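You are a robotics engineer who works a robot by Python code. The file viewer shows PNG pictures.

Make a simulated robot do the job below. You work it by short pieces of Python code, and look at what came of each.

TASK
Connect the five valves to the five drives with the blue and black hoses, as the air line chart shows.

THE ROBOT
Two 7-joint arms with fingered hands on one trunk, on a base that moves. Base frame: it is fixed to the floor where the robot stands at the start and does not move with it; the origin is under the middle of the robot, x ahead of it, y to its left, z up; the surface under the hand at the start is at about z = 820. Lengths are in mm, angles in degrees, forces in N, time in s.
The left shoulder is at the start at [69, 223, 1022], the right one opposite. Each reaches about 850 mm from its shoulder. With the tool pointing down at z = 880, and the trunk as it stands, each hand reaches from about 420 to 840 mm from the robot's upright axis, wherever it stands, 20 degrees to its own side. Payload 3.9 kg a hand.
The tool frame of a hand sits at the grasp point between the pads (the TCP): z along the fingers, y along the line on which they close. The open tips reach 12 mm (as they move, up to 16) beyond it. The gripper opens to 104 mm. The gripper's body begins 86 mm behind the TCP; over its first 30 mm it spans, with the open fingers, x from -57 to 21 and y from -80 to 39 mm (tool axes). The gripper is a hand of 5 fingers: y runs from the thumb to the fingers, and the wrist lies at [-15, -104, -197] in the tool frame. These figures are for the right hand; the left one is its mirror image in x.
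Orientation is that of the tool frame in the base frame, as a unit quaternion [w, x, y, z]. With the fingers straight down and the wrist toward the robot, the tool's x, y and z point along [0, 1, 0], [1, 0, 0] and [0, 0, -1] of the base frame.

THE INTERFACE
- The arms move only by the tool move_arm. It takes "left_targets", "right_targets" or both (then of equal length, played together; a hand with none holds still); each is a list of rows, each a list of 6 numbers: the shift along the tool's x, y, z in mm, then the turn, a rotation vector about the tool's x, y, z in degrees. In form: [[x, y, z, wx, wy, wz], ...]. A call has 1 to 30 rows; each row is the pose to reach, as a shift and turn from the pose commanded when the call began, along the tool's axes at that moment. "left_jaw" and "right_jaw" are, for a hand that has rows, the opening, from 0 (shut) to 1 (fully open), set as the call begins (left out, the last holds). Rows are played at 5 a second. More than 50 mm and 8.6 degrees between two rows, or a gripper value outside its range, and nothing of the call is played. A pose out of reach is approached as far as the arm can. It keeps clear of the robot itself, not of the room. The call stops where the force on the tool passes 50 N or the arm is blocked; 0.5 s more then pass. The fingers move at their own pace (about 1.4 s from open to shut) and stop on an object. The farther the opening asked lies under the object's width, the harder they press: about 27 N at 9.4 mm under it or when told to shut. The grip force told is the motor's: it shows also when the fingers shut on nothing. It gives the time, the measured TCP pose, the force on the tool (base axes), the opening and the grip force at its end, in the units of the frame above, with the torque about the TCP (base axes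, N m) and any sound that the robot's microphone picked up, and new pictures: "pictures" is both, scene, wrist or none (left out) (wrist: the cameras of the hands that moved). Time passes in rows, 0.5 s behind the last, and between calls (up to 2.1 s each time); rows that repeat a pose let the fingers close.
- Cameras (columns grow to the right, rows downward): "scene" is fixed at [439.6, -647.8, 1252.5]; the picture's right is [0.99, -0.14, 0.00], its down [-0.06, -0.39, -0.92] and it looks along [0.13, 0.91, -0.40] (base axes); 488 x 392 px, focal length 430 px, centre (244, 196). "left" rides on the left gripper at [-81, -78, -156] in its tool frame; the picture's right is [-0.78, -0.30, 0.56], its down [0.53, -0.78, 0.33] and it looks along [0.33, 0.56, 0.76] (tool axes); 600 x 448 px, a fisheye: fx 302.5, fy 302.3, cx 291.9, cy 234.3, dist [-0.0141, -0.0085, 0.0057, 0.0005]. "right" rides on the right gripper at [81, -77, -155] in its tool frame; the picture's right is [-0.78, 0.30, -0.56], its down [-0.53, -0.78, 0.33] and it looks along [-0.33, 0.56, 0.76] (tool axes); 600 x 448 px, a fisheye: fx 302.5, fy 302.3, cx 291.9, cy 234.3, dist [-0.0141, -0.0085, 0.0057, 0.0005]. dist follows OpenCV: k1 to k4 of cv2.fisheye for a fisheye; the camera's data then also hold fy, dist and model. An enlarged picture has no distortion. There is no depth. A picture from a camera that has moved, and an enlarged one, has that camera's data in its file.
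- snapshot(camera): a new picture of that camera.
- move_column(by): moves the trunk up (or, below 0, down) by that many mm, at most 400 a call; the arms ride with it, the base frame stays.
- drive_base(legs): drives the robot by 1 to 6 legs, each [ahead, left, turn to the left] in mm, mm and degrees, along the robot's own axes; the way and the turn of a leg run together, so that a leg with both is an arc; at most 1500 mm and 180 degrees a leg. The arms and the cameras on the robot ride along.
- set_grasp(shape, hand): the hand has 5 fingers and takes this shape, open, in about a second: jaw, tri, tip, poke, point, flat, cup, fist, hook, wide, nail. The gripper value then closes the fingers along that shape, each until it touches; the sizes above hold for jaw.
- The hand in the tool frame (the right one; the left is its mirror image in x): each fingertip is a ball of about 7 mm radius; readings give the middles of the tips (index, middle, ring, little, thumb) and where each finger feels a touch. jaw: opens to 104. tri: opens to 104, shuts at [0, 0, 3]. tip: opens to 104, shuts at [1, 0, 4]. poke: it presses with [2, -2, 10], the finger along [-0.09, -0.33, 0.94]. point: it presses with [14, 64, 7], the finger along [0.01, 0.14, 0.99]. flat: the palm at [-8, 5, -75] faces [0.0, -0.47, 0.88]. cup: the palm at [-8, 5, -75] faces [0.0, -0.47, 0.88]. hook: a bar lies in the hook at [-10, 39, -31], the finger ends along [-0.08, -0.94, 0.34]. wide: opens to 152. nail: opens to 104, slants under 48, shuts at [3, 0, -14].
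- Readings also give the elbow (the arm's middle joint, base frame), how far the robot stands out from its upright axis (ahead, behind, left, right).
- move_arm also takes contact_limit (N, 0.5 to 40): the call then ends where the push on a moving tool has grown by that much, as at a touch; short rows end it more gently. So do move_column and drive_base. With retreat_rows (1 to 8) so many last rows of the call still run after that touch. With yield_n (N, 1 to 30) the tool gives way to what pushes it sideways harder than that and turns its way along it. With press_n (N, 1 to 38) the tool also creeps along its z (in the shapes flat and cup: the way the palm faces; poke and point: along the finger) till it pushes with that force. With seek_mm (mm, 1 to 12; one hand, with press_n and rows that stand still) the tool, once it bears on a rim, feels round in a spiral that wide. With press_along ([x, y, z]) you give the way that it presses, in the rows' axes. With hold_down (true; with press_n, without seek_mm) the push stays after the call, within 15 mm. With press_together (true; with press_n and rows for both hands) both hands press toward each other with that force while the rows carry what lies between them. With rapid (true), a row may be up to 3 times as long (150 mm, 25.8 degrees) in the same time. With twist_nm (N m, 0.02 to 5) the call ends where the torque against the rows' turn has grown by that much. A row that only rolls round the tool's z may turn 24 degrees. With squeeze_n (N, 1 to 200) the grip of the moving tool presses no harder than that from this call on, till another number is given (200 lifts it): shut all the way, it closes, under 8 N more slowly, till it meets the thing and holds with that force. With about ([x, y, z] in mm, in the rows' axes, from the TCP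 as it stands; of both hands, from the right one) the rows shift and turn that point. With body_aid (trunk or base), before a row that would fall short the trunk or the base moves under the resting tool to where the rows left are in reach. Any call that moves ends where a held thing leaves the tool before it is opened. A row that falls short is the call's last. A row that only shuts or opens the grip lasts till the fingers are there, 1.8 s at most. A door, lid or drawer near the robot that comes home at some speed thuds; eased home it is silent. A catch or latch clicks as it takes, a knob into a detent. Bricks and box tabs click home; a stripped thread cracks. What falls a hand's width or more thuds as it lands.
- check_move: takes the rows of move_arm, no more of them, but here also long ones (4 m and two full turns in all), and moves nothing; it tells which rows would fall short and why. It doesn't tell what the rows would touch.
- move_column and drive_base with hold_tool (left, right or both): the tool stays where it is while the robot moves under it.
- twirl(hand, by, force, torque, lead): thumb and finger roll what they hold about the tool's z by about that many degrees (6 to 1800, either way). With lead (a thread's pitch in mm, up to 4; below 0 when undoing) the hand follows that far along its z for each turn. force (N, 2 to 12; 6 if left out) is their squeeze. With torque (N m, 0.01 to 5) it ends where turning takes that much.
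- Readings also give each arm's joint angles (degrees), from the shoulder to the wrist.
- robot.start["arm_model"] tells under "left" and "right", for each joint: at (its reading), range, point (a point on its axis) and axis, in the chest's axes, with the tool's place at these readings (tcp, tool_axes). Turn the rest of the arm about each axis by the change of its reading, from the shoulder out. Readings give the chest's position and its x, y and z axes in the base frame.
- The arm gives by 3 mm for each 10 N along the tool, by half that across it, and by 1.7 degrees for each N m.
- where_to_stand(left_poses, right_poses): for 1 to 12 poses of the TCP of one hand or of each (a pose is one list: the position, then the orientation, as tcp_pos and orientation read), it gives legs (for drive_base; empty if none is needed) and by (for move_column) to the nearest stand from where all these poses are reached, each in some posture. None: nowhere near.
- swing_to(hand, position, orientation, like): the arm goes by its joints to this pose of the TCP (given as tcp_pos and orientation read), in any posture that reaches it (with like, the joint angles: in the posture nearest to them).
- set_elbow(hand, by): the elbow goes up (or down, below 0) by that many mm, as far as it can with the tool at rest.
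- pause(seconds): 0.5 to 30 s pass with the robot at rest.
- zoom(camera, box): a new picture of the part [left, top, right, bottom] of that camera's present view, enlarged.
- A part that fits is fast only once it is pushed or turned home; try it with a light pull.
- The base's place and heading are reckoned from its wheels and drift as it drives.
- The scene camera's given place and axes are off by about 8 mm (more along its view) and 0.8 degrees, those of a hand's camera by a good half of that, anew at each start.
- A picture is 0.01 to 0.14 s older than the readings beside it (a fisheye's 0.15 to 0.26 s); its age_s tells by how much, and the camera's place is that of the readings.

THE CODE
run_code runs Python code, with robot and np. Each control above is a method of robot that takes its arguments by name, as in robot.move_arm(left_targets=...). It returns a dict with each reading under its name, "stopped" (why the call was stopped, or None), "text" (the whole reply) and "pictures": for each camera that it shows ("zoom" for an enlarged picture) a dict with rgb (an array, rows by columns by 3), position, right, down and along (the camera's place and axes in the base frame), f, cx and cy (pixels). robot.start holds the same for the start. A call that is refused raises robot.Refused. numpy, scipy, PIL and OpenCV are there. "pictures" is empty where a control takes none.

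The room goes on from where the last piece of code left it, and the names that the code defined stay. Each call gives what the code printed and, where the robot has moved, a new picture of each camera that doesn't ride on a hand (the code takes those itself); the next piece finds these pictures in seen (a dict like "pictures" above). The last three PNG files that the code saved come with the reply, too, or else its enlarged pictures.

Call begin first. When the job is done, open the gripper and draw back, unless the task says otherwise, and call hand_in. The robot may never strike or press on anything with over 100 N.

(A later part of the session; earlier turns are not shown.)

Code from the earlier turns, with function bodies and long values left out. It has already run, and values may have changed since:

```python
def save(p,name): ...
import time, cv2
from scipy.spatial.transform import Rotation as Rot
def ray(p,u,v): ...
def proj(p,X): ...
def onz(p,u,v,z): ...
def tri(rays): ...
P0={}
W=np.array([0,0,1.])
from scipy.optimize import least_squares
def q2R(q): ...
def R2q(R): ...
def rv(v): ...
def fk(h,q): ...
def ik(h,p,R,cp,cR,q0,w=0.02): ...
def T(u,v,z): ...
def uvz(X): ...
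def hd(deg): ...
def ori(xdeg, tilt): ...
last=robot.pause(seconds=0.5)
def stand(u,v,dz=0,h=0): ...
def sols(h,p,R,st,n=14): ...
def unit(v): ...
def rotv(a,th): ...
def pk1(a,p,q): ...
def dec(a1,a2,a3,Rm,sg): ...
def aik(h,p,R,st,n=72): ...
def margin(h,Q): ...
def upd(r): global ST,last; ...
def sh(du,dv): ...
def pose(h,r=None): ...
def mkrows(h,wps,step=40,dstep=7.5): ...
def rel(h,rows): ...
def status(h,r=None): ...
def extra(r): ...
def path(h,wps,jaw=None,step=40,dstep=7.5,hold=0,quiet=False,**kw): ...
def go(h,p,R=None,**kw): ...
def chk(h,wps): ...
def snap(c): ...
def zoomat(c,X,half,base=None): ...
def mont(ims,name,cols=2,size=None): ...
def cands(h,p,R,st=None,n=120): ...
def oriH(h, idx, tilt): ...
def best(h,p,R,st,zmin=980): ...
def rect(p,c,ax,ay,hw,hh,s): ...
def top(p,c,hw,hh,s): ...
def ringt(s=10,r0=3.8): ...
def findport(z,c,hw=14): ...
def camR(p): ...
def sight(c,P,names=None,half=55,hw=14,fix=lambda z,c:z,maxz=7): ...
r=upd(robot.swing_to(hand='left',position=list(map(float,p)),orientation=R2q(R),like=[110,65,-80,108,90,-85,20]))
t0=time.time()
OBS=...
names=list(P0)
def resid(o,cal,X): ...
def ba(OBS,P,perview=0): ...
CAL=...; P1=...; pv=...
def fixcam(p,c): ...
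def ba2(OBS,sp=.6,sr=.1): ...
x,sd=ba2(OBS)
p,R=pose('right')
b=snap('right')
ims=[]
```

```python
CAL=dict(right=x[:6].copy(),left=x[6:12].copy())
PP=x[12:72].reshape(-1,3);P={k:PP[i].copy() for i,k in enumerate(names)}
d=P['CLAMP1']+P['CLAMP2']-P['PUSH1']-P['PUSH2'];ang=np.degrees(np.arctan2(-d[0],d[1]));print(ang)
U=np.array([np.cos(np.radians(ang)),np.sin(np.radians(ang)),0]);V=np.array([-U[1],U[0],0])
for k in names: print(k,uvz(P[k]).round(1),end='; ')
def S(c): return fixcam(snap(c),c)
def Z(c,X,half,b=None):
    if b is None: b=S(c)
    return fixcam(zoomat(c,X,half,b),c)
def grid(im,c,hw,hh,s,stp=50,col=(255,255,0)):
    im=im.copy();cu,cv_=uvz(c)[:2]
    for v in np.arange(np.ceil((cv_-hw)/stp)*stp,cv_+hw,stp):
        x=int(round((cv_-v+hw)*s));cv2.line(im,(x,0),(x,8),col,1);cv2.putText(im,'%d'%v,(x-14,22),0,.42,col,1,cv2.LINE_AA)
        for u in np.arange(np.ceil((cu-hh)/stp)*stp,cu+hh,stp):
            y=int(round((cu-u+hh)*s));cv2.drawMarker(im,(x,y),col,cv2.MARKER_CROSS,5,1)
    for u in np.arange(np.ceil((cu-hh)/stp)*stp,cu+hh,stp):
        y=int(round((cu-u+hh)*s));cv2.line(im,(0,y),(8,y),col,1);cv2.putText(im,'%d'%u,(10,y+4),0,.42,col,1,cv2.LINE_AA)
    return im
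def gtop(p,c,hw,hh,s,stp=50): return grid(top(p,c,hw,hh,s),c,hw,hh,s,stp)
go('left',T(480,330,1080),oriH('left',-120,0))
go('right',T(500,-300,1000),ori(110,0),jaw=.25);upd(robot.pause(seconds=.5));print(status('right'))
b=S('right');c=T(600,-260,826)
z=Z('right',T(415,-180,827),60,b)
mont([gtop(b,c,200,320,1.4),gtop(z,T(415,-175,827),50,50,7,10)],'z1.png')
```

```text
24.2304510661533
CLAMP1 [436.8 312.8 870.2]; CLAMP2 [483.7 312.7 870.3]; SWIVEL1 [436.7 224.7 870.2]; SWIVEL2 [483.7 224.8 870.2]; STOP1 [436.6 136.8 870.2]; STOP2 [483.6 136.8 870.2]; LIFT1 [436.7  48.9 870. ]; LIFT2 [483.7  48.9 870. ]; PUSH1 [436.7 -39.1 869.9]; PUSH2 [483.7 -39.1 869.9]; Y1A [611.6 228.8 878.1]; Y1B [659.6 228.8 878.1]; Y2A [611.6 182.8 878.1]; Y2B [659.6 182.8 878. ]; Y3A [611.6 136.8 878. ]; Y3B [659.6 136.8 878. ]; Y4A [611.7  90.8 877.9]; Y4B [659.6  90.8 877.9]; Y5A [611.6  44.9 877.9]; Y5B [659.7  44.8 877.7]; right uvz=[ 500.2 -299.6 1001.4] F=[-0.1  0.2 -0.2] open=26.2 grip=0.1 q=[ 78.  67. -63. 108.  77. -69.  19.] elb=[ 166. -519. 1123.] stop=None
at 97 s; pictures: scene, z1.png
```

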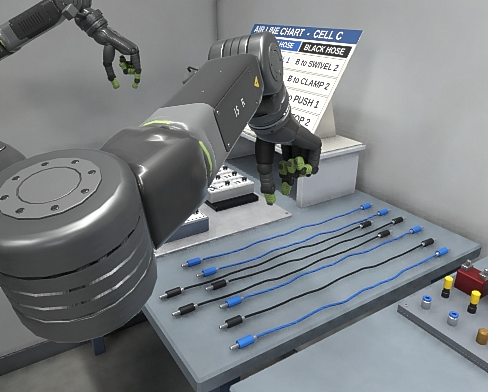

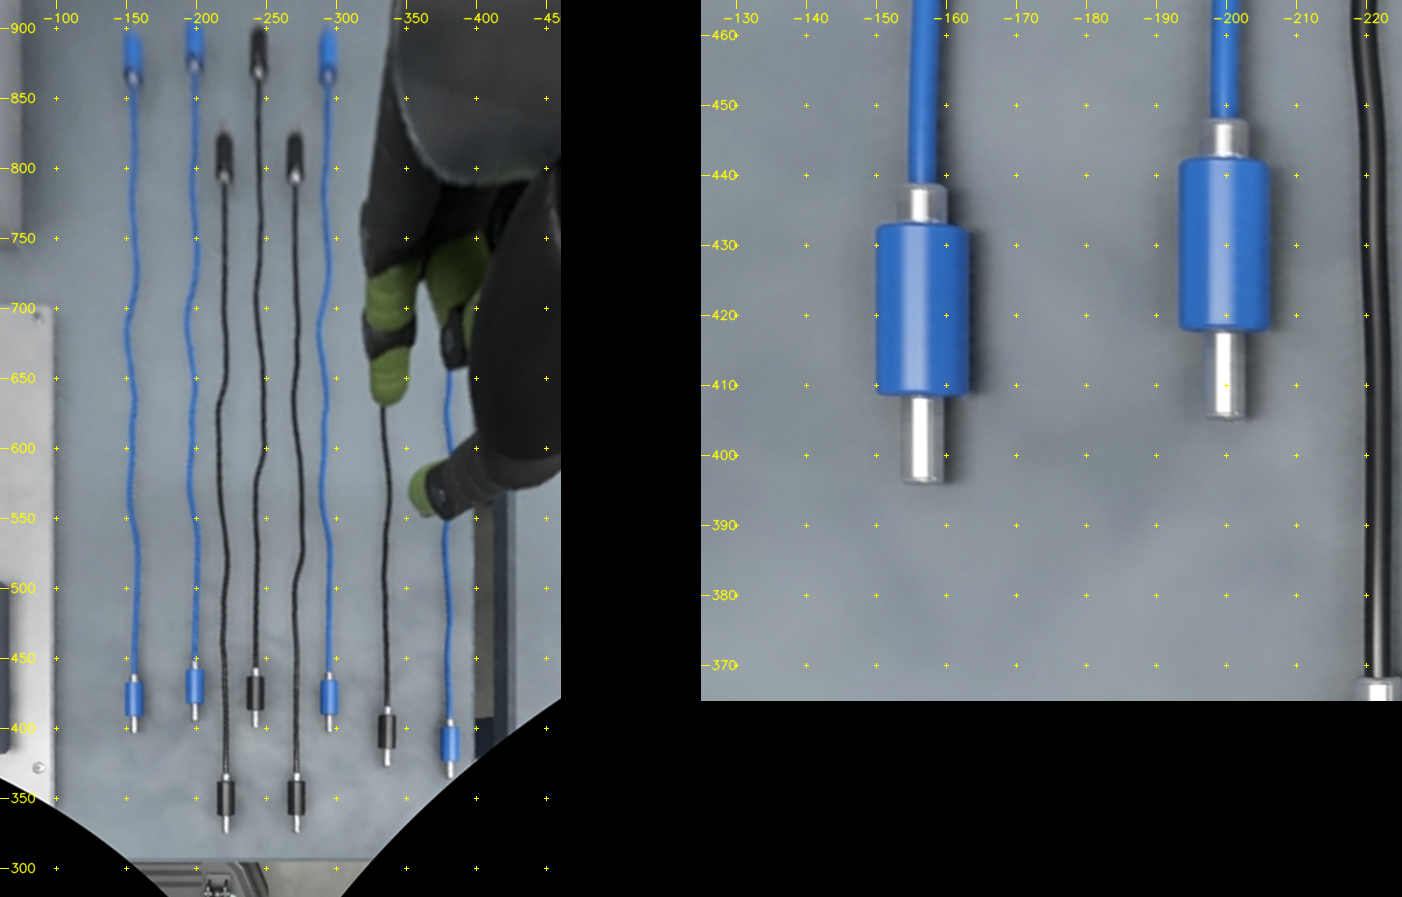

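```python
G=np.array([0,0,3.])
def tcpfor(X,R,g=G): return X-R@g
def settle(h,p,R,n=2,**kw):
    go(h,p,R,**kw)
    for i in range(n):
        if last['stopped']: break
        p0,R0=pose(h)
        if np.linalg.norm(p0-p)<.5: break
        go(h,p,R,hold=1)
    return last
Xs=T(421,-156.5,827.3)
R=oriH('right',180,-38)
print(chk('right',[(tcpfor(Xs,R)+[0,0,90],R),(tcpfor(Xs,R),R)]))
go('right',tcpfor(Xs,R)+[0,0,120],R,jaw=.22)
settle('right',tcpfor(Xs,R)+[0,0,25],R,step=25);print(status('right'),last['right_fingertips'])
b=S('right');z=Z('right',Xs,55,b)
zs=zoomat('scene',Xs+[0,0,50],70)
mont([b,z,gtop(z,Xs-[0,0,1],30,30,10,10),zs],'z1.png')
```

```text
every row is in reach
right fingertips at the last pose, as now bent (base frame): [[439.0, 48.0, 826.0], [484.0, 42.0, 861.0], [501.0, 46.0, 857.0], [514.0, 51.0, 855.0], [457.0, 11.0, 827.0]]
right uvz=[ 422.4 -156.8  852.8] F=[-0.2  0.3 -0.1] open=24.0 grip=0.1 q=[ 65.  34. -67.  66. 116. -96. -47.] elb=[ 280. -390. 1024.] stop=None [[2.2, 18.6, 4.8], [-8.2, -5.1, -46.4], [-24.6, -6.2, -55.3], [-36.3, -7.8, -62.1], [0.6, -20.8, 3.2]]
at 102 s; pictures: scene, z1.png
```

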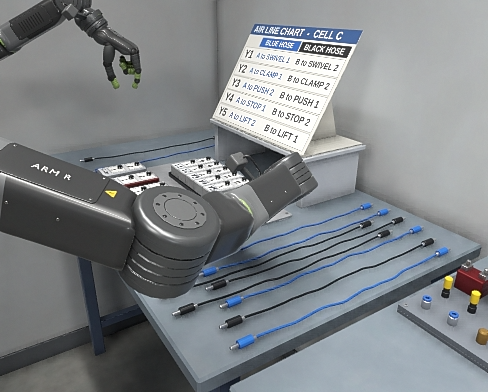

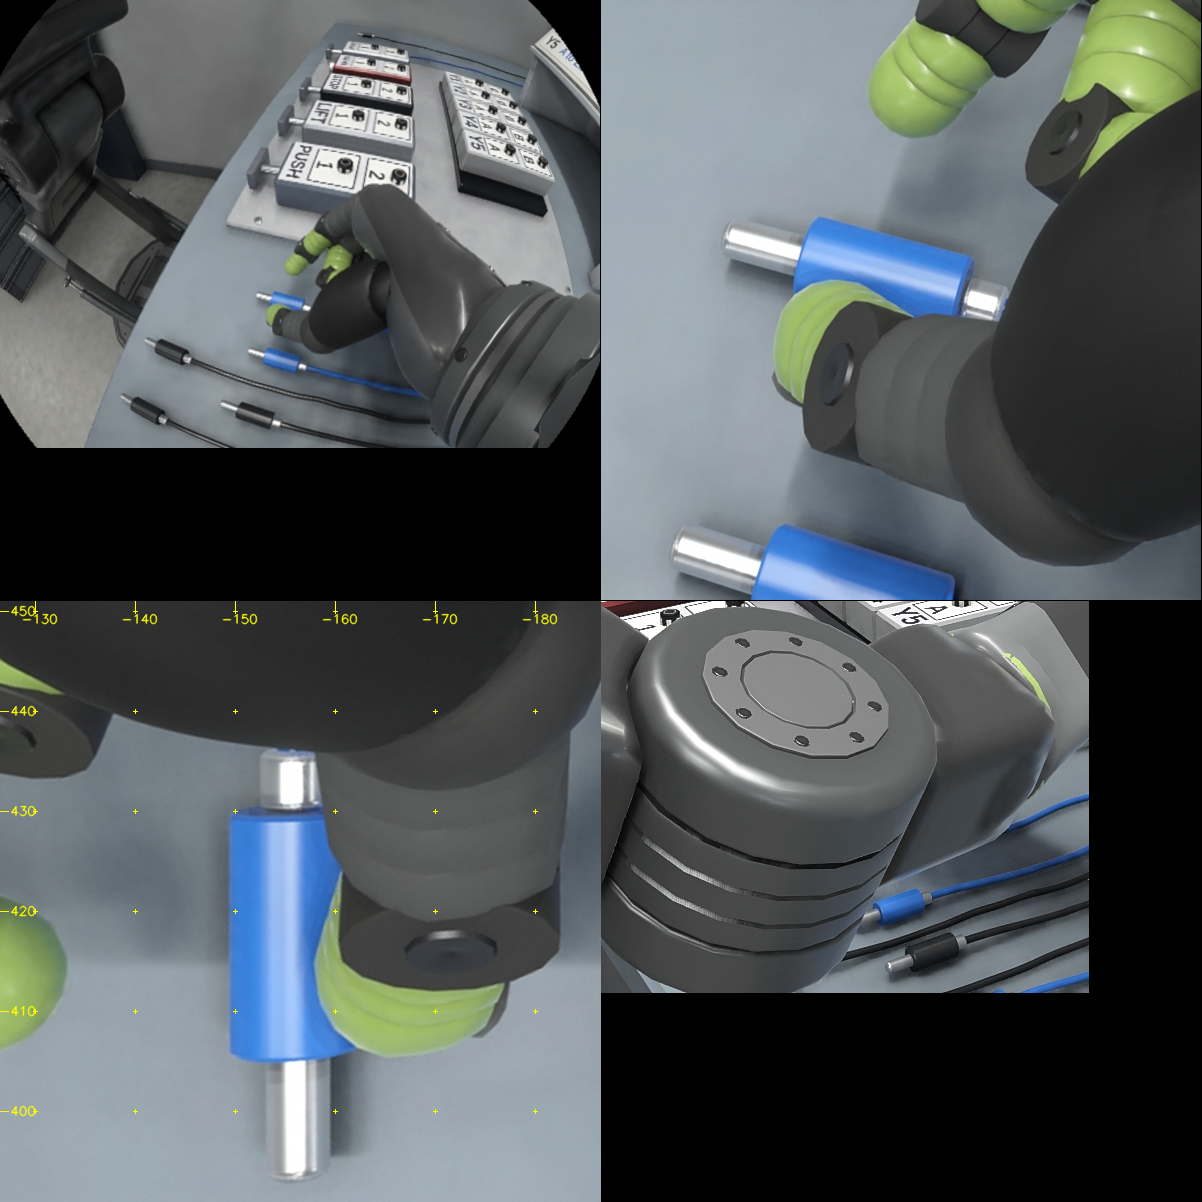

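```python
Xs=T(417.7,-156.2,827.3)
G=np.array([.5,-.5,3.3])
go('right',tcpfor(Xs,R,G)+[0,0,8],R,step=10);print(status('right'))
go('right',tcpfor(Xs,R,G)+[0,0,-4],R,step=1.5,contact_limit=2.5);print(status('right'),last['right_fingertips'])
p,Rm=pose('right');print(uvz(p+np.array(last['right_fingertips'])@Rm.T))
print(last['text'])
b=S('right');z=Z('right',Xs,55,b)
mont([b,z],'z1.png')
```

```text
right uvz=[ 421.2 -154.7  837.9] F=[ 0.2  0.5 -0.9] open=24.0 grip=0.0 q=[ 64.  33. -67.  65. 116. -95. -48.] elb=[ 282. -385. 1018.] stop=None
   >> right_touch: [-, -, -, -, [-4.6, -20.5, 11.5]] | stopped in row 6 (right hand): the force on the tool changed by as much as was asked; the commanded pose now lies on the row's line, as far along as the tool got
right uvz=[ 421.1 -155.2  833.6] F=[0.3 0.3 0.8] open=24.0 grip=0.0 q=[ 64.  33. -69.  64. 116. -94. -49.] elb=[ 278. -387. 1022.] stop=stopped in row 6 (right hand): the force on the tool changed by as much as was asked; the commanded pose now lies on the row's line, as far along as the tool got [[0.5, 19.2, 4.4], [-8.2, -5.1, -46.4], [-24.6, -6.2, -55.3], [-36.3, -7.8, -62.1], [0.6, -20.8, 3.2]]
[[ 418.04 -136.    830.36]
 [ 456.12 -160.23  865.14]
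 [ 474.52 -161.37  862.06]
 [ 487.93 -163.    860.22]
 [ 418.62 -176.    831.54]]
time: 104.5
left_tcp_pos: [302.0, 499.2, 1077.0]
left_orientation: [0.003, 0.741, 0.672, 0.001]
left_force: [-0.4, -0.7, 0.0]
left_ft_torque: [0.0, 0.0, 0.02]
left_opening: 32.2
left_grip_force: 0.0
left_shape: tip
left_fingertips: [[0.2, 22.8, 4.7], [9.1, -4.1, -46.9], [25.1, -7.0, -54.4], [36.0, -8.2, -61.0], [-0.2, -23.7, 3.0]]
left_joint angles: [82.4, 69.4, -53.7, 102.6, 90.6, -79.0, 2.3]
left_elbow: [-71.9, 543.5, 1140.3]
right_tcp_pos: [447.7, 31.3, 833.6]
right_orientation: [-0.318, -0.197, 0.925, -0.07]
right_force: [0.2, 0.4, 0.8]
right_ft_torque: [0.01, 0.01, 0.0]
right_opening: 24.0
right_grip_force: 0.0
right_shape: tip
right_fingertips: [[0.5, 19.2, 4.4], [-8.2, -5.1, -46.4], [-24.6, -6.2, -55.3], [-36.3, -7.8, -62.1], [0.6, -20.8, 3.2]]
right_touch: [-, -, -, -, [-4.6, -20.5, 11.5]]
right_joint angles: [64.3, 33.0, -68.7, 64.3, 116.2, -94.5, -49.4]
right_elbow: [412.7, -238.7, 1021.7]
right joints allow a turn about the tool's z of: [200.0, -30.0]
trunk travel left (down, up): [-269.0, 122.0]
robot x, y, heading: [-0.1, 1.8, 24.3]
stands out: [611.0, 384.0, 598.0, 460.0]
chest position: [-12.4, -6.1, 1154.2]
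chest axes: [[0.9103, 0.4101, -0.0568], [-0.4108, 0.9117, -0.0009], [0.0514, 0.0241, 0.9984]]
stopped in row 6 (right hand): the force on the tool changed by as much as was asked; the commanded pose now lies on the row's line, as far along as the tool got
at 104 s; pictures: scene, z1.png
```

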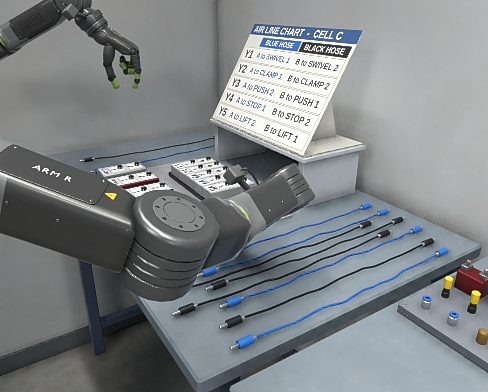

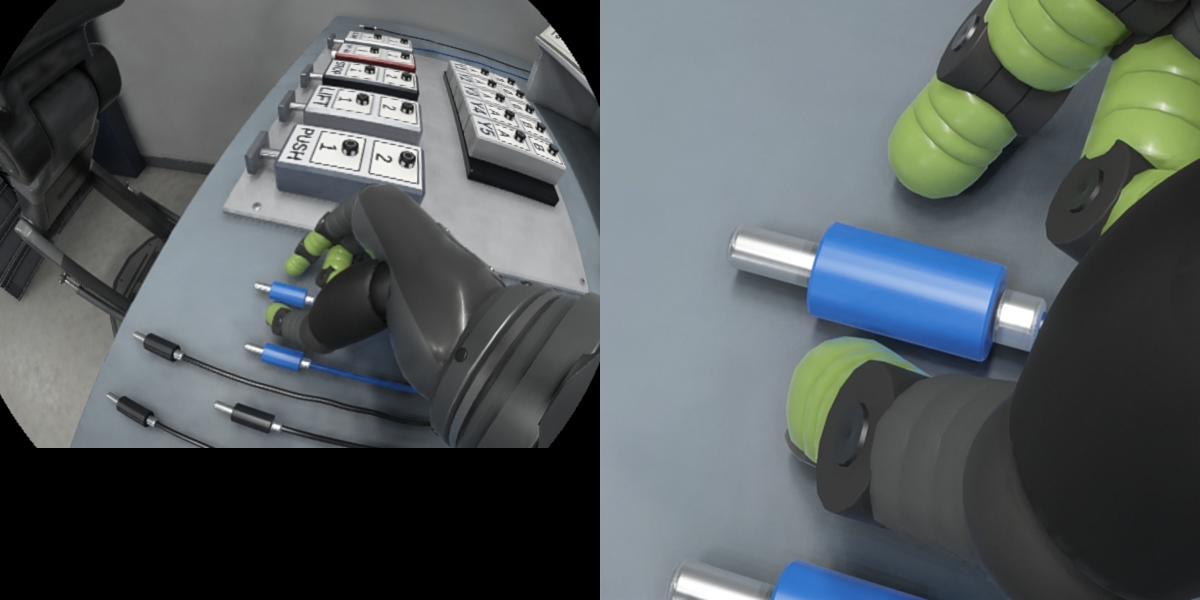

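```python
def relmove(h,d,n=1,hold=0,jaw=None,**kw):
    p,R=pose(h);d=R.T@np.asarray(d,float)
    rows=[[float(x) for x in d*(i+1)/n]+[0,0,0] for i in range(n)];rows+=[rows[-1]]*hold
    a={h+'_targets':rows}
    if jaw is not None:a[h+'_jaw']=float(jaw)
    r=upd(robot.move_arm(**a,**kw));ex=extra(r)
    if ex: print('   >>',ex)
    return r
relmove('right',[0,0,-.3],1,hold=5,jaw=0,squeeze_n=15);print(status('right'),last['right_fingertips'])
z1=Z('right',Xs,55)
relmove('right',[0,0,30],5);print(status('right'),last['right_fingertips'])
p,Rm=pose('right')
z2=Z('right',p,55)
mont([z1,z2],'z1.png')
```

```text
>> right_touch: [[0.0, 4.6, 4.7], -, -, -, [0.6, -7.4, 4.2]]
right uvz=[ 420.9 -154.9  833.2] F=[-0.4 -0.2  2.3] open=7.7 grip=15.1 q=[ 64.  33. -69.  64. 116. -95. -50.] elb=[ 277. -384. 1022.] stop=None [[1.2, 8.4, 4.6], [-8.3, -2.6, -54.1], [-24.8, -7.5, -61.7], [-35.5, -7.8, -66.5], [0.8, -10.9, 1.8]]
   >> right_touch: [[-0.7, 5.6, 5.5], -, -, -, [-0.7, -7.4, 4.2]]
right uvz=[ 422.2 -154.6  861.5] F=[ 0.1 -0.   0. ] open=7.2 grip=7.4 q=[ 66.  34. -67.  67. 117. -96. -46.] elb=[ 279. -390. 1035.] stop=None [[1.1, 9.1, 3.9], [-8.5, -2.2, -59.3], [-24.9, -3.8, -65.5], [-36.6, -5.0, -70.8], [0.5, -12.5, 2.2]]
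at 108 s; pictures: scene, z1.png
```

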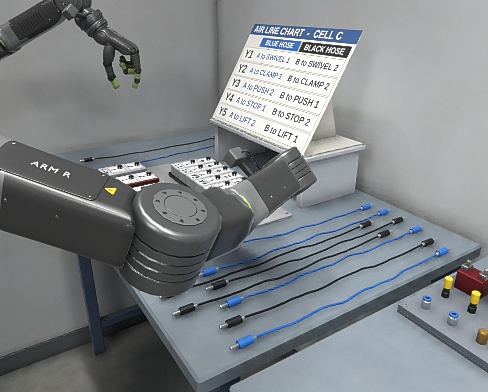

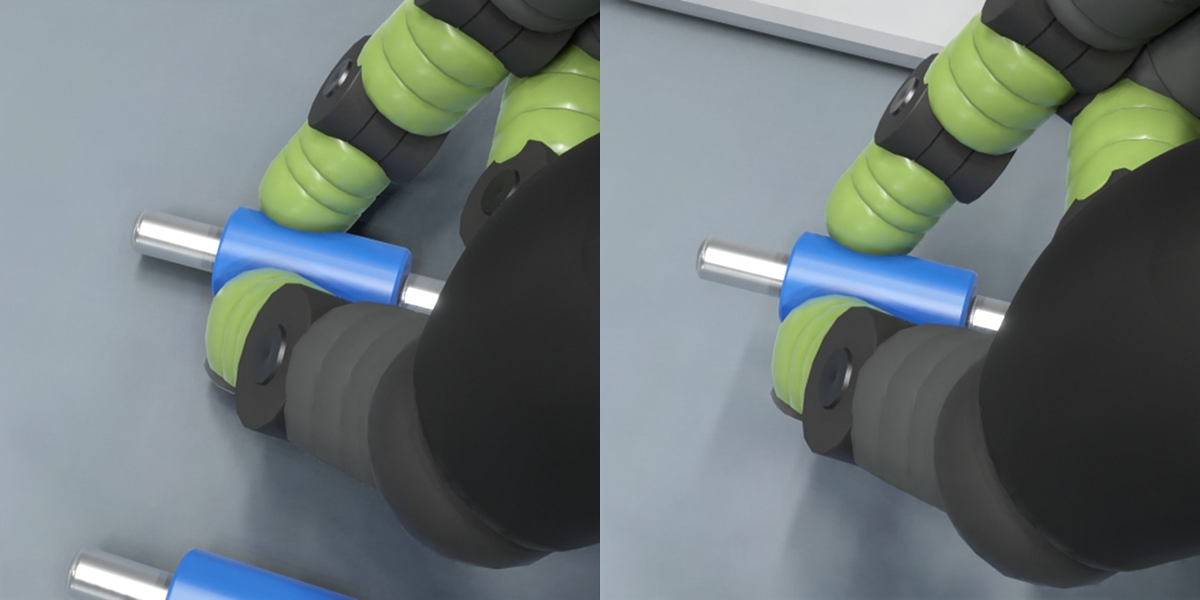

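```python
CAMT={'right':(np.array([81,-77,-155.]),Rot.from_matrix(np.array([[-.78,.30,-.56],[-.53,-.78,.33],[-.33,.56,.76]]).T).as_matrix()),
      'left':(np.array([-81,-78,-156.]),Rot.from_matrix(np.array([[-.78,-.30,.56],[.53,-.78,.33],[.33,.56,.76]]).T).as_matrix())}
def handpts(h,p,R):
    s=1 if h=='right' else -1
    L=np.array([[0,22,3],[0,-22,3],[-44,33,-50],[-11,33,-35],[10,35,-80],[-45,30,-90],[0,-40,-70],[-15,-40,-120],[81,-77,-155],[-15,-70,-155],[-15,-104,-197]])*[s,1,1]
    return p+L@R.T
def lookpose(h,X,az,el,dist,zmin=935,clear=70):
    C=X+dist*(np.cos(np.radians(el))*hd(az)+np.sin(np.radians(el))*W);d=unit(X-C);ct,cr=CAMT[h];s=1 if h=='left' else -1
    o='left' if h=='right' else 'right';op=handpts(o,*pose(o));q0=np.array(last[h+'_joint angles']);bst=None
    for ax,ay in [(28,0),(28,-18),(38,10),(15,-25),(42,-12),(-5,-28)]:
        dc=rv([-ay,s*ax,0])@[0,0,1];dt=cr@dc
        a=np.cross(dt,d);R0=rotv(unit(a),np.arctan2(np.linalg.norm(a),dt@d))
        for ro in range(0,360,20):
            R=rotv(d,np.radians(ro))@R0;p=C-R@ct;hp=handpts(h,p,R);hu=uvz(hp)
            if hp[:,2].min()<zmin or ((hu[:,0]>715)&(hu[:,1]>-120)&(hu[:,1]<400)).any(): continue
            if np.linalg.norm(hp[:,None]-op[None],axis=2).min()<clear: continue
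            Q,E=aik(h,p,R,ST,24);k=(E[:,2]>1020)&(Q[:,5]<0)&(Q[:,1]<90)
            if not k.any(): continue
            sc=np.minimum(margin(h,Q[k]),35)-.08*np.abs(Q[k]-q0).sum(1);i=sc.argmax()
            if bst is None or sc[i]>bst[0]: bst=(sc[i],p,R,Q[k][i])
    return bst
def look(h,X,az,el,dist,**kw):
    b=lookpose(h,X,az,el,dist,**kw)
    if b is None: print('no look pose');return
    p0,R0=pose(h);wps=[(b[1],b[2])]
    if np.linalg.norm(p0-b[1])>120 and min(p0[2],b[1][2])<1020:
        m=(p0+b[1])/2;m[2]=max(m[2],1030);wps=[(m,R0@Rot.from_rotvec(Rot.from_matrix(R0.T@b[2]).as_rotvec()/2).as_matrix())]+wps
    path(h,wps);print(status(h))
path('right',[(T(440,-150,930),oriH('right',185,-20)),(T(484,-110,930),oriH('right',205,52))],step=20,dstep=6);print(status('right'),last['right_fingertips'])
p,Rm=pose('right')
look('left',p,100,25,300)
bl=S('left');b=S('right')
mont([bl,Z('left',p,60,bl),b,Z('right',p,55,b)],'z1.png')
```

```text
>> right_touch: [[0.2, 4.3, 4.5], -, -, -, [-0.9, -6.4, 4.8]]
right uvz=[ 480.1 -111.5  930.4] F=[-0.3 -1.  -0.6] open=8.1 grip=7.0 q=[ 49.  54. -52. 114.  93. -44. -94.] elb=[ 183. -480. 1021.] stop=None [[1.1, 9.1, 3.9], [-8.5, -2.2, -59.3], [-24.9, -3.8, -65.5], [-36.6, -5.0, -70.8], [0.8, -10.5, 3.3]]
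   >> right_touch: [[-0.5, 4.1, 4.9], -, -, -, [0.6, -6.0, 5.5]]
left uvz=[563.6  55.2 953.6] F=[ 0.5  0.2 -0.6] open=32.2 grip=0.1 q=[ 67.  35. -57.  87.  94. -54. -48.] elb=[ 281.  396. 1042.] stop=None
at 114 s; pictures: scene, z1.png
```

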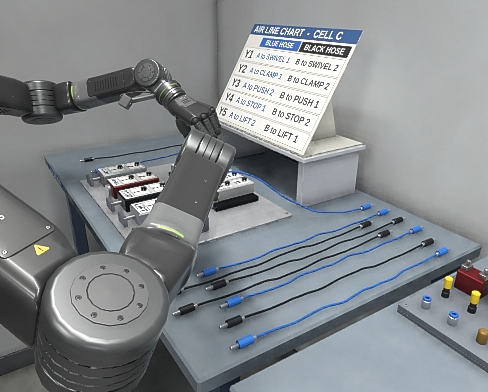

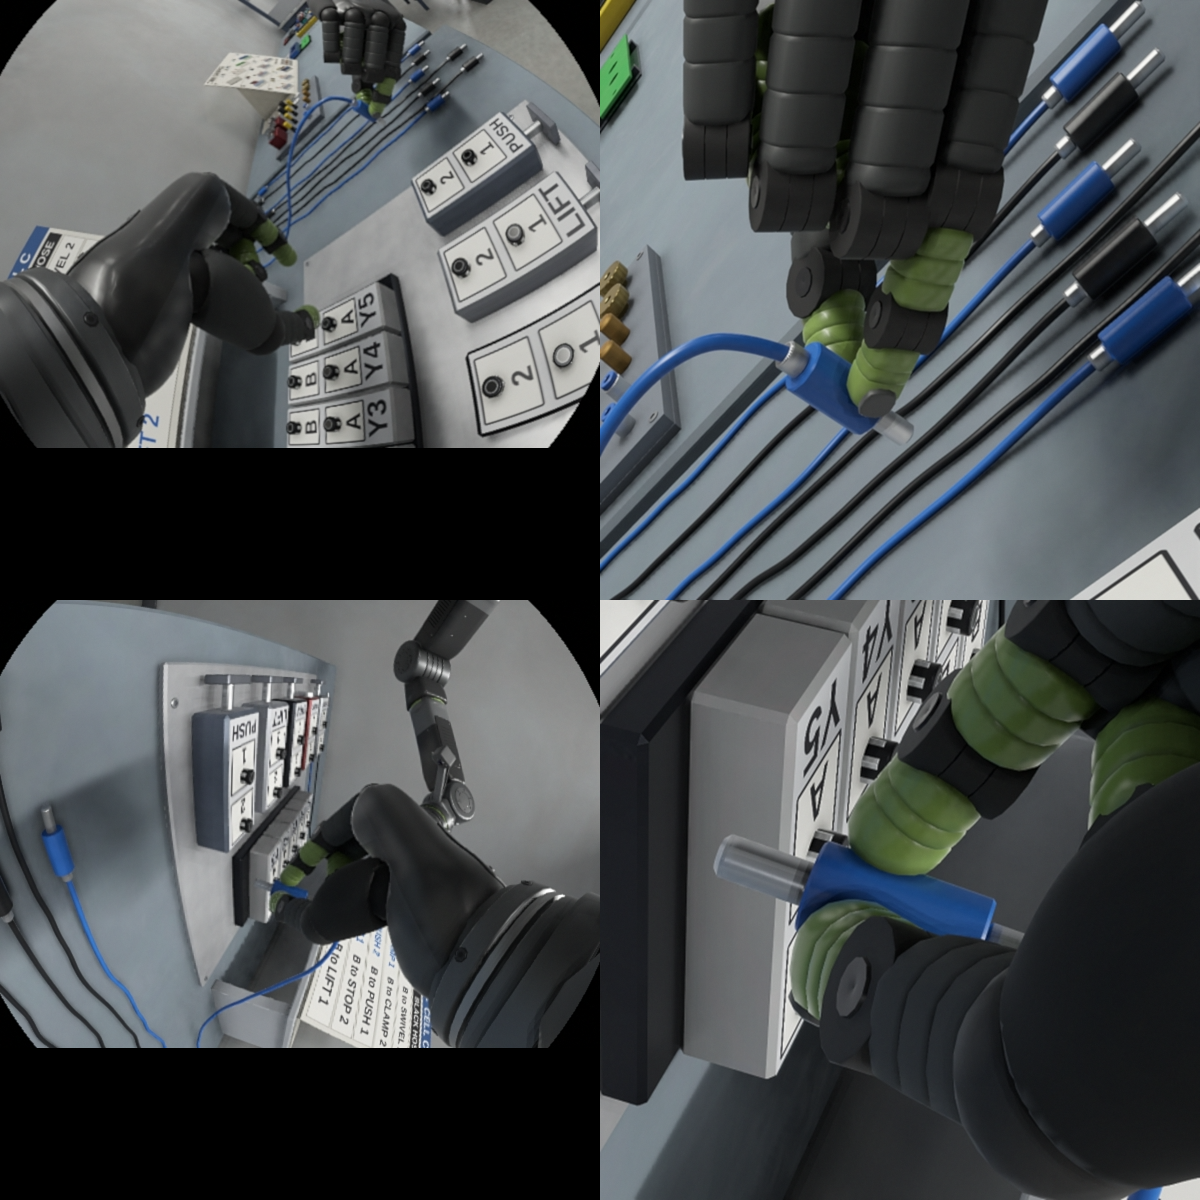

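```python
def drawplug(z,c,d,col=(255,255,0),im=None):
    im=z['rgb'].copy() if im is None else im;d=unit(d);vd=unit(c-z['position']);e1=unit(np.cross(d,vd));e2=np.cross(d,e1);th=np.linspace(0,2*np.pi,40)
    def pl(X): cv2.polylines(im,[np.round(proj(z,X)*8).astype(np.int32)],False,col,1,cv2.LINE_AA,3)
    for a,b,r in[(-12,12,6.5),(12,24.5,3),(-17.5,-12,3.5)]:
        for s in(a,b): pl(c+s*d+r*(np.cos(th)[:,None]*e1+np.sin(th)[:,None]*e2))
        for s in(1,-1): pl(np.array([c+a*d+s*r*e1,c+b*d+s*r*e1]))
    return im
p,Rm=pose('right')
zl=Z('left',p,50);zr=Z('right',p,55)
dt=np.array([np.sin(np.radians(52)),0,np.cos(np.radians(52))])
c0=p+Rm@[-1,-1,5];d0=Rm@dt
mont([drawplug(zl,c0,d0),drawplug(zr,c0,d0)],'z1.png')
```

```text
at 117 s; pictures: z1.png
```

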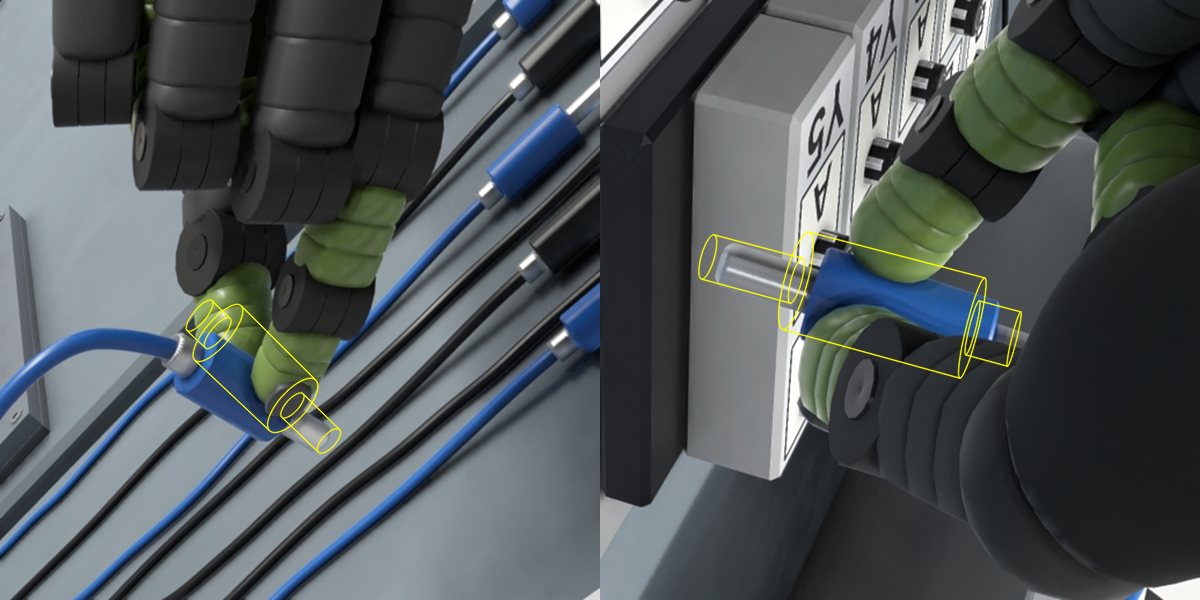

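```python
def axis2(zs,tips,rears):
    # plane intersection for the axis, tip by rays
    ns=[];
    for z,a,b in zip(zs,tips,rears):
        ns.append(unit(np.cross(ray(z,*a)[1],ray(z,*b)[1])))
    d=unit(np.cross(*ns));X,e=tri([ray(z,*a) for z,a in zip(zs,tips)])
    if (proj(zs[0],X+d)-proj(zs[0],X))@(np.array(tips[0])-rears[0])<0:d=-d
    return X,d,e
X,d,e=axis2([zl,zr],[(331,440),(118,261)],[(178,349),(388,332)])
print(uvz(X),uvz(d),e,'tool',Rm.T@(X-p),Rm.T@d,np.degrees(np.arctan2(*(Rm.T@d)[[0,2]])))
relmove('right',[0,0,0],1,hold=8,jaw=0,squeeze_n=200);print(status('right'),last['right_fingertips'])
upd(robot.pause(seconds=3));print(status('right'),extra(last))
zl2=Z('left',p,50);zr2=Z('right',p,55)
mont([drawplug(zl2,X-24.5*d,d),drawplug(zr2,X-24.5*d,d)],'z1.png')
```

```text
[ 485.36 -109.54  903.65] [-0.14 -0.17 -0.98] [np.float64(0.8936810334726824), np.float64(0.8936810334724175)] tool [17.55 -0.48 19.81] [ 0.89 -0.09  0.45] 63.15702099953847
   >> stopped in row 3 (right hand): the held thing left the tool; the commanded pose is now the measured one
right uvz=[ 480.9 -110.8  929.6] F=[ 0.2 -0.  -0.3] open=0.1 grip=9.5 q=[ 50.  55. -52. 114.  93. -44. -94.] elb=[ 183. -480. 1021.] stop=stopped in row 3 (right hand): the held thing left the tool; the commanded pose is now the measured one [[0.3, 6.8, 4.7], [-8.5, -4.3, -46.8], [-24.9, -7.3, -55.6], [-36.0, -7.6, -61.5], [0.0, -7.4, 2.6]]
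right uvz=[ 480.8 -110.8  929.7] F=[-0.2 -0.1  0. ] open=0.1 grip=26.9 q=[ 50.  55. -52. 114.  93. -44. -94.] elb=[ 183. -480. 1021.] stop=None
at 122 s; pictures: scene, z1.png
```

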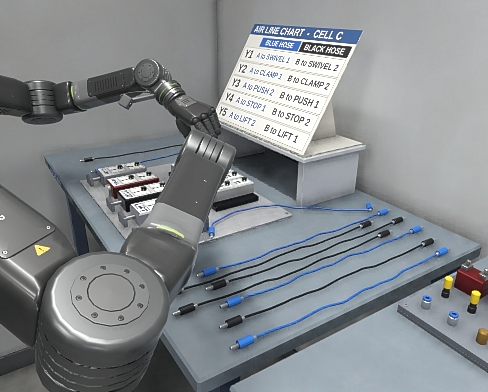

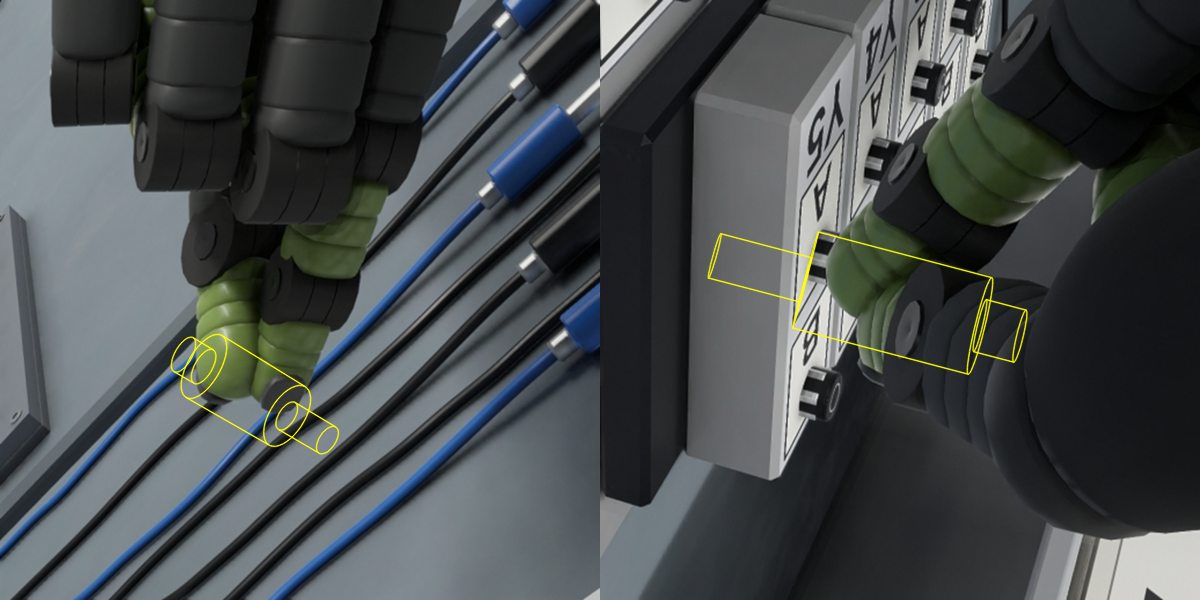

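```python
go('left',T(480,300,1050),oriH('left',-120,0))
go('right',T(560,-220,1000),oriH('right',110,0),jaw=.25);print(status('right'))
b=S('right');c=T(620,-160,826)
z=Z('right',T(500,-100,827),60,b)
mont([gtop(b,c,200,320,1.2),gtop(z,T(500,-100,830),50,50,7,10)],'z1.png')
```

```text
right uvz=[ 559.2 -221.   999. ] F=[-0.2 -0.5  0.9] open=25.2 grip=0.0 q=[ 68.  44. -46.  98.  61. -83.  21.] elb=[ 255. -443. 1065.] stop=None
at 130 s; pictures: scene, z1.png
```

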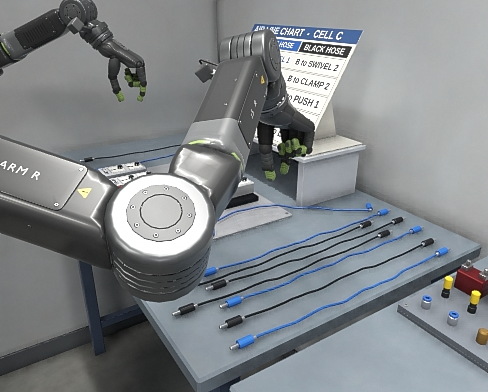

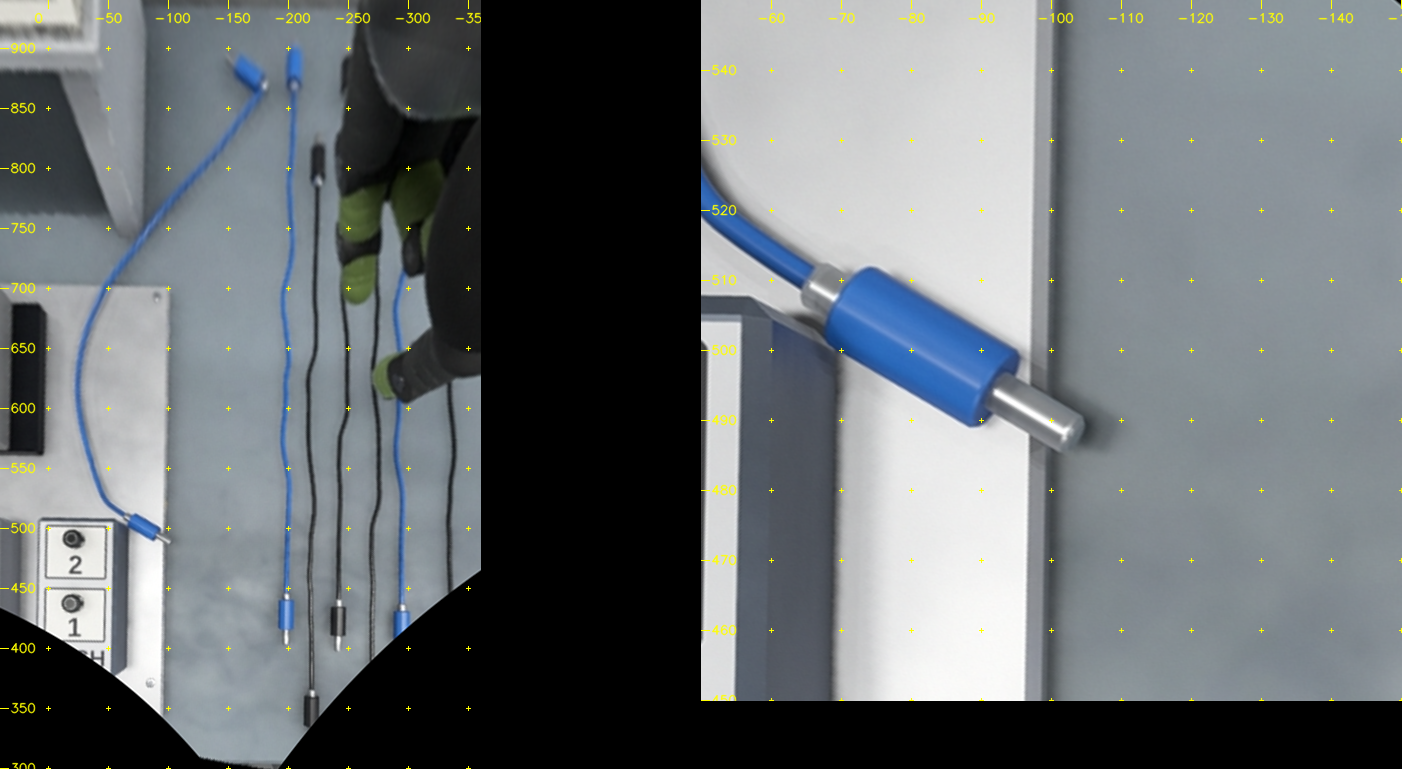

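```python
R=oriH('right',72,-20);Xs=T(496,-87,832)
go('right',tcpfor(Xs,R,G)+[0,0,90],R,jaw=.19)
settle('right',tcpfor(Xs,R,G)+[0,0,35],R,step=25);print(status('right'),last['right_fingertips'])
b=S('right');z2=Z('right',Xs,55,b)
X1=[tri([ray(z,*proj(z,T(489,-103,830))),]*1+[ray(z2,*proj(z2,Xs))])]
mont([b,z2,gtop(z2,T(496,-87,832),30,30,10,10)],'z1.png',3)
```

```text
right uvz=[496.2 -89.1 870.9] F=[-0.3  0.3  0.3] open=19.4 grip=0.0 q=[ 47.  33. -54. 116.  23. -86.  85.] elb=[ 235. -388.  962.] stop=None [[0.6, 16.0, 3.9], [-8.7, -4.4, -47.0], [-24.2, -7.5, -54.4], [-36.0, -7.9, -61.1], [-0.2, -17.7, 2.9]]
at 134 s; pictures: scene, z1.png
```

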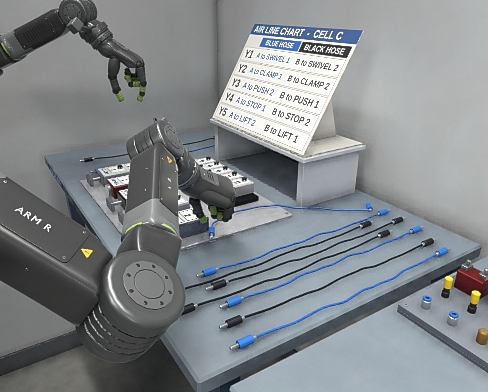

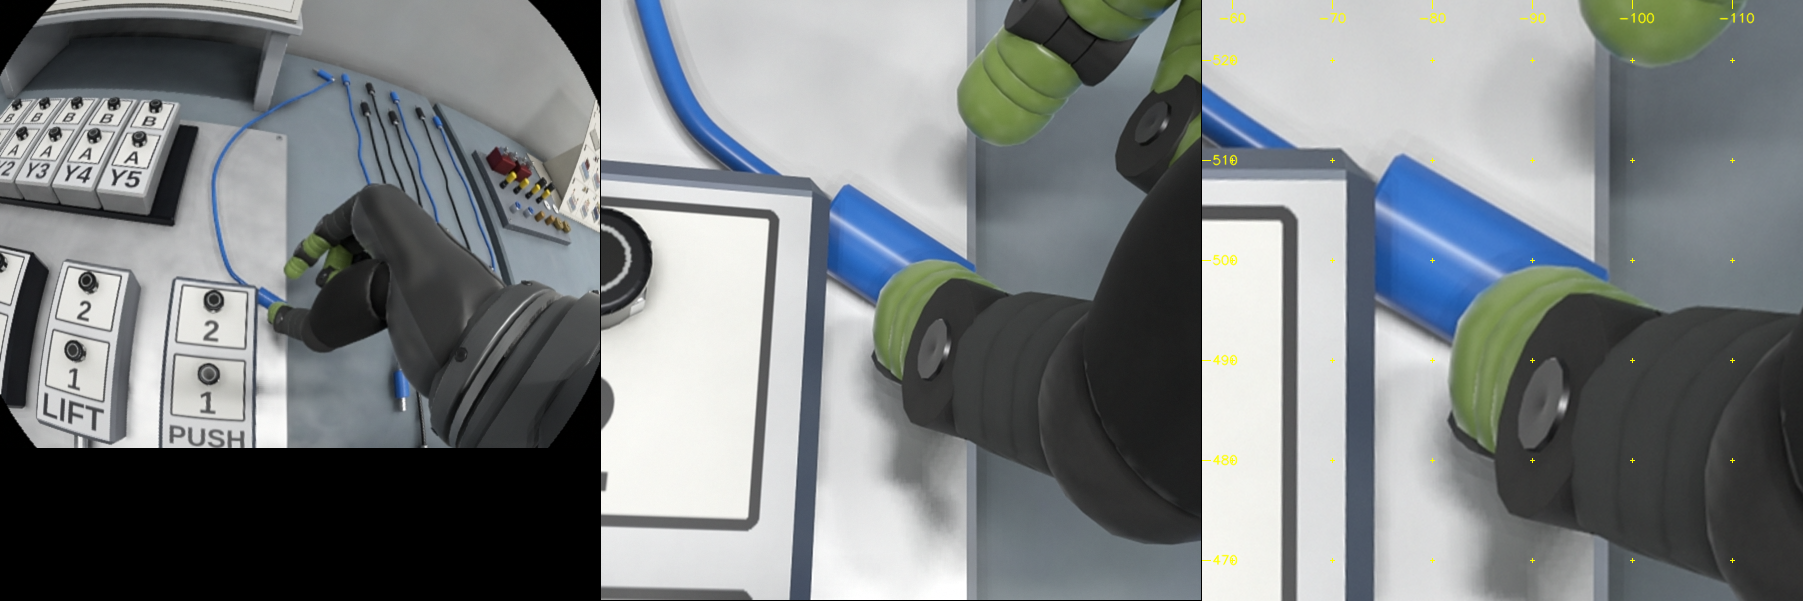

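```python
def elbow(h,zt):
    d=zt-last[h+'_elbow'][2]
    if abs(d)>15: upd(robot.set_elbow(hand=h,by=float(d)))
    return last[h+'_elbow'][2]
print(elbow('right',1120));print(status('right'))
settle('right',tcpfor(Xs,R,G)+[0,0,14],R,step=10);print(status('right'))
go('right',tcpfor(Xs,R,G)+[0,0,-4],R,step=1.5,contact_limit=2.5);print(status('right'),last['right_fingertips'])
p,Rm=pose('right');print(uvz(p+np.array(last['right_fingertips'])@Rm.T)[[0,4]])
b=S('right');z=Z('right',Xs,55,b)
mont([b,z],'z1.png')
```

```text
1116.3
right uvz=[496.5 -88.9 871.4] F=[ 0.4 -0.2  0.1] open=19.4 grip=0.0 q=[  86.   40. -101.  116.   36.  -69.  115.] elb=[ 289. -416. 1116.] stop=None
right uvz=[494.6 -87.9 847.7] F=[-0.3  0.7  0.9] open=19.4 grip=0.1 q=[  84.   39. -102.  114.   33.  -68.  116.] elb=[ 291. -418. 1102.] stop=None
   >> right_touch: [-, -, -, -, [-5.9, -19.4, 11.9]] | stopped in row 8 (right hand): the force on the tool changed by as much as was asked; the commanded pose now lies on the row's line, as far along as the tool got
right uvz=[496.4 -87.3 840.9] F=[0.4 0.1 0.3] open=19.5 grip=0.1 q=[  82.   39. -102.  114.   32.  -67.  116.] elb=[ 287. -414. 1100.] stop=stopped in row 8 (right hand): the force on the tool changed by as much as was asked; the commanded pose now lies on the row's line, as far along as the tool got [[0.6, 16.0, 3.9], [-8.7, -4.4, -47.0], [-24.2, -7.5, -54.4], [-36.0, -7.9, -61.1], [-0.2, -17.7, 2.9]]
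[[512.2  -90.47 837.44]
 [479.82 -81.07 838.1 ]]
at 141 s; pictures: scene, z1.png
```

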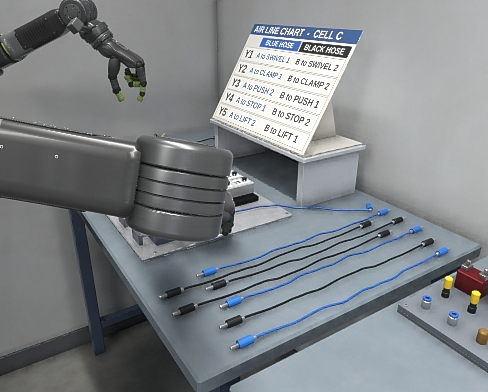

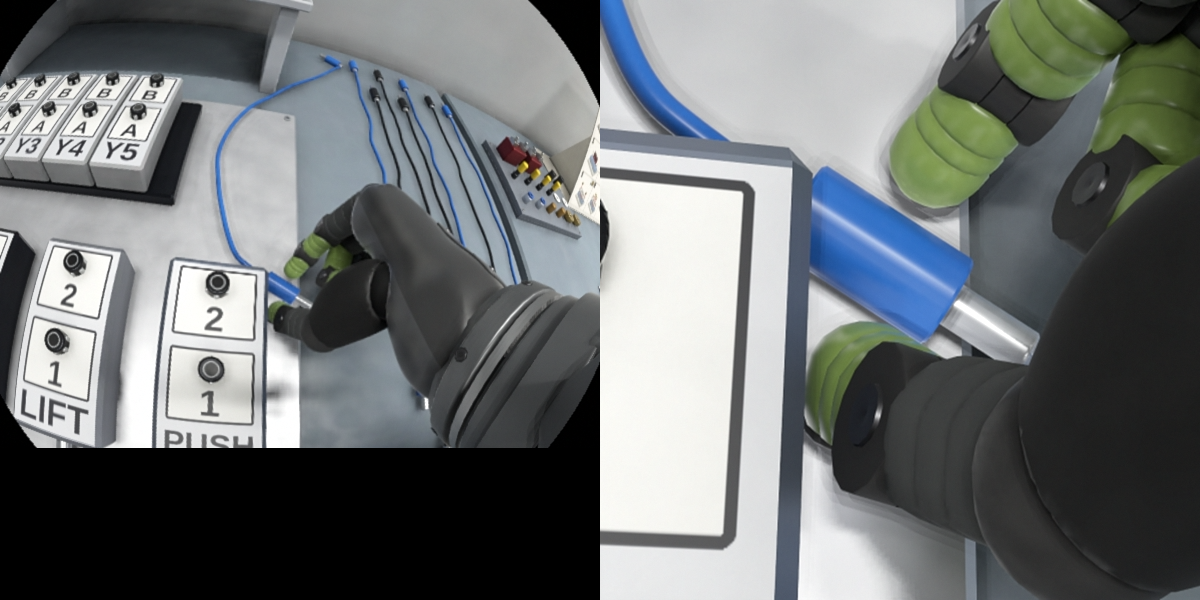

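```python
def down_t(h): return [float(x) for x in pose(h)[1].T@(-W)]
relmove('right',[0,0,0],1,hold=7,jaw=0,squeeze_n=6,press_n=3,press_along=down_t('right'));print(status('right'),last['right_fingertips'])
z1=Z('right',Xs,55)
relmove('right',T(0,-3,10),3);print(status('right'),last['right_fingertips'])
if not last['stopped']:
    relmove('right',T(0,-50,0),5);print(status('right'),last['right_fingertips'])
p,Rm=pose('right')
z2=Z('right',p,55)
mont([z1,z2],'z1.png')
```

```text
>> right_touch: [[1.5, 6.8, 4.4], -, -, -, [-1.0, -7.3, 5.1]]
right uvz=[496.2 -87.2 840.6] F=[ 0.2 -0.7  2.8] open=8.0 grip=6.0 q=[  82.   39. -102.  114.   32.  -67.  116.] elb=[ 289. -416. 1099.] stop=None [[1.4, 10.8, 4.2], [-7.9, -2.0, -58.4], [-24.9, -5.4, -64.8], [-37.4, -6.0, -69.5], [0.4, -11.8, 3.2]]
   >> right_touch: [-, -, -, -, [-1.3, -2.9, 7.0]] | stopped in row 3 (right hand): the held thing left the tool; the commanded pose is now the measured one
right uvz=[495.3 -90.8 848.1] F=[-0.2  0.4  1.6] open=0.0 grip=3.4 q=[  83.   40. -102.  114.   33.  -67.  115.] elb=[ 284. -420. 1102.] stop=stopped in row 3 (right hand): the held thing left the tool; the commanded pose is now the measured one [[0.7, 6.2, 3.9], [-8.1, -4.2, -47.5], [-25.8, -7.7, -55.4], [-36.1, -7.9, -62.5], [0.5, -6.5, 3.3]]
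at 145 s; pictures: scene, z1.png
```

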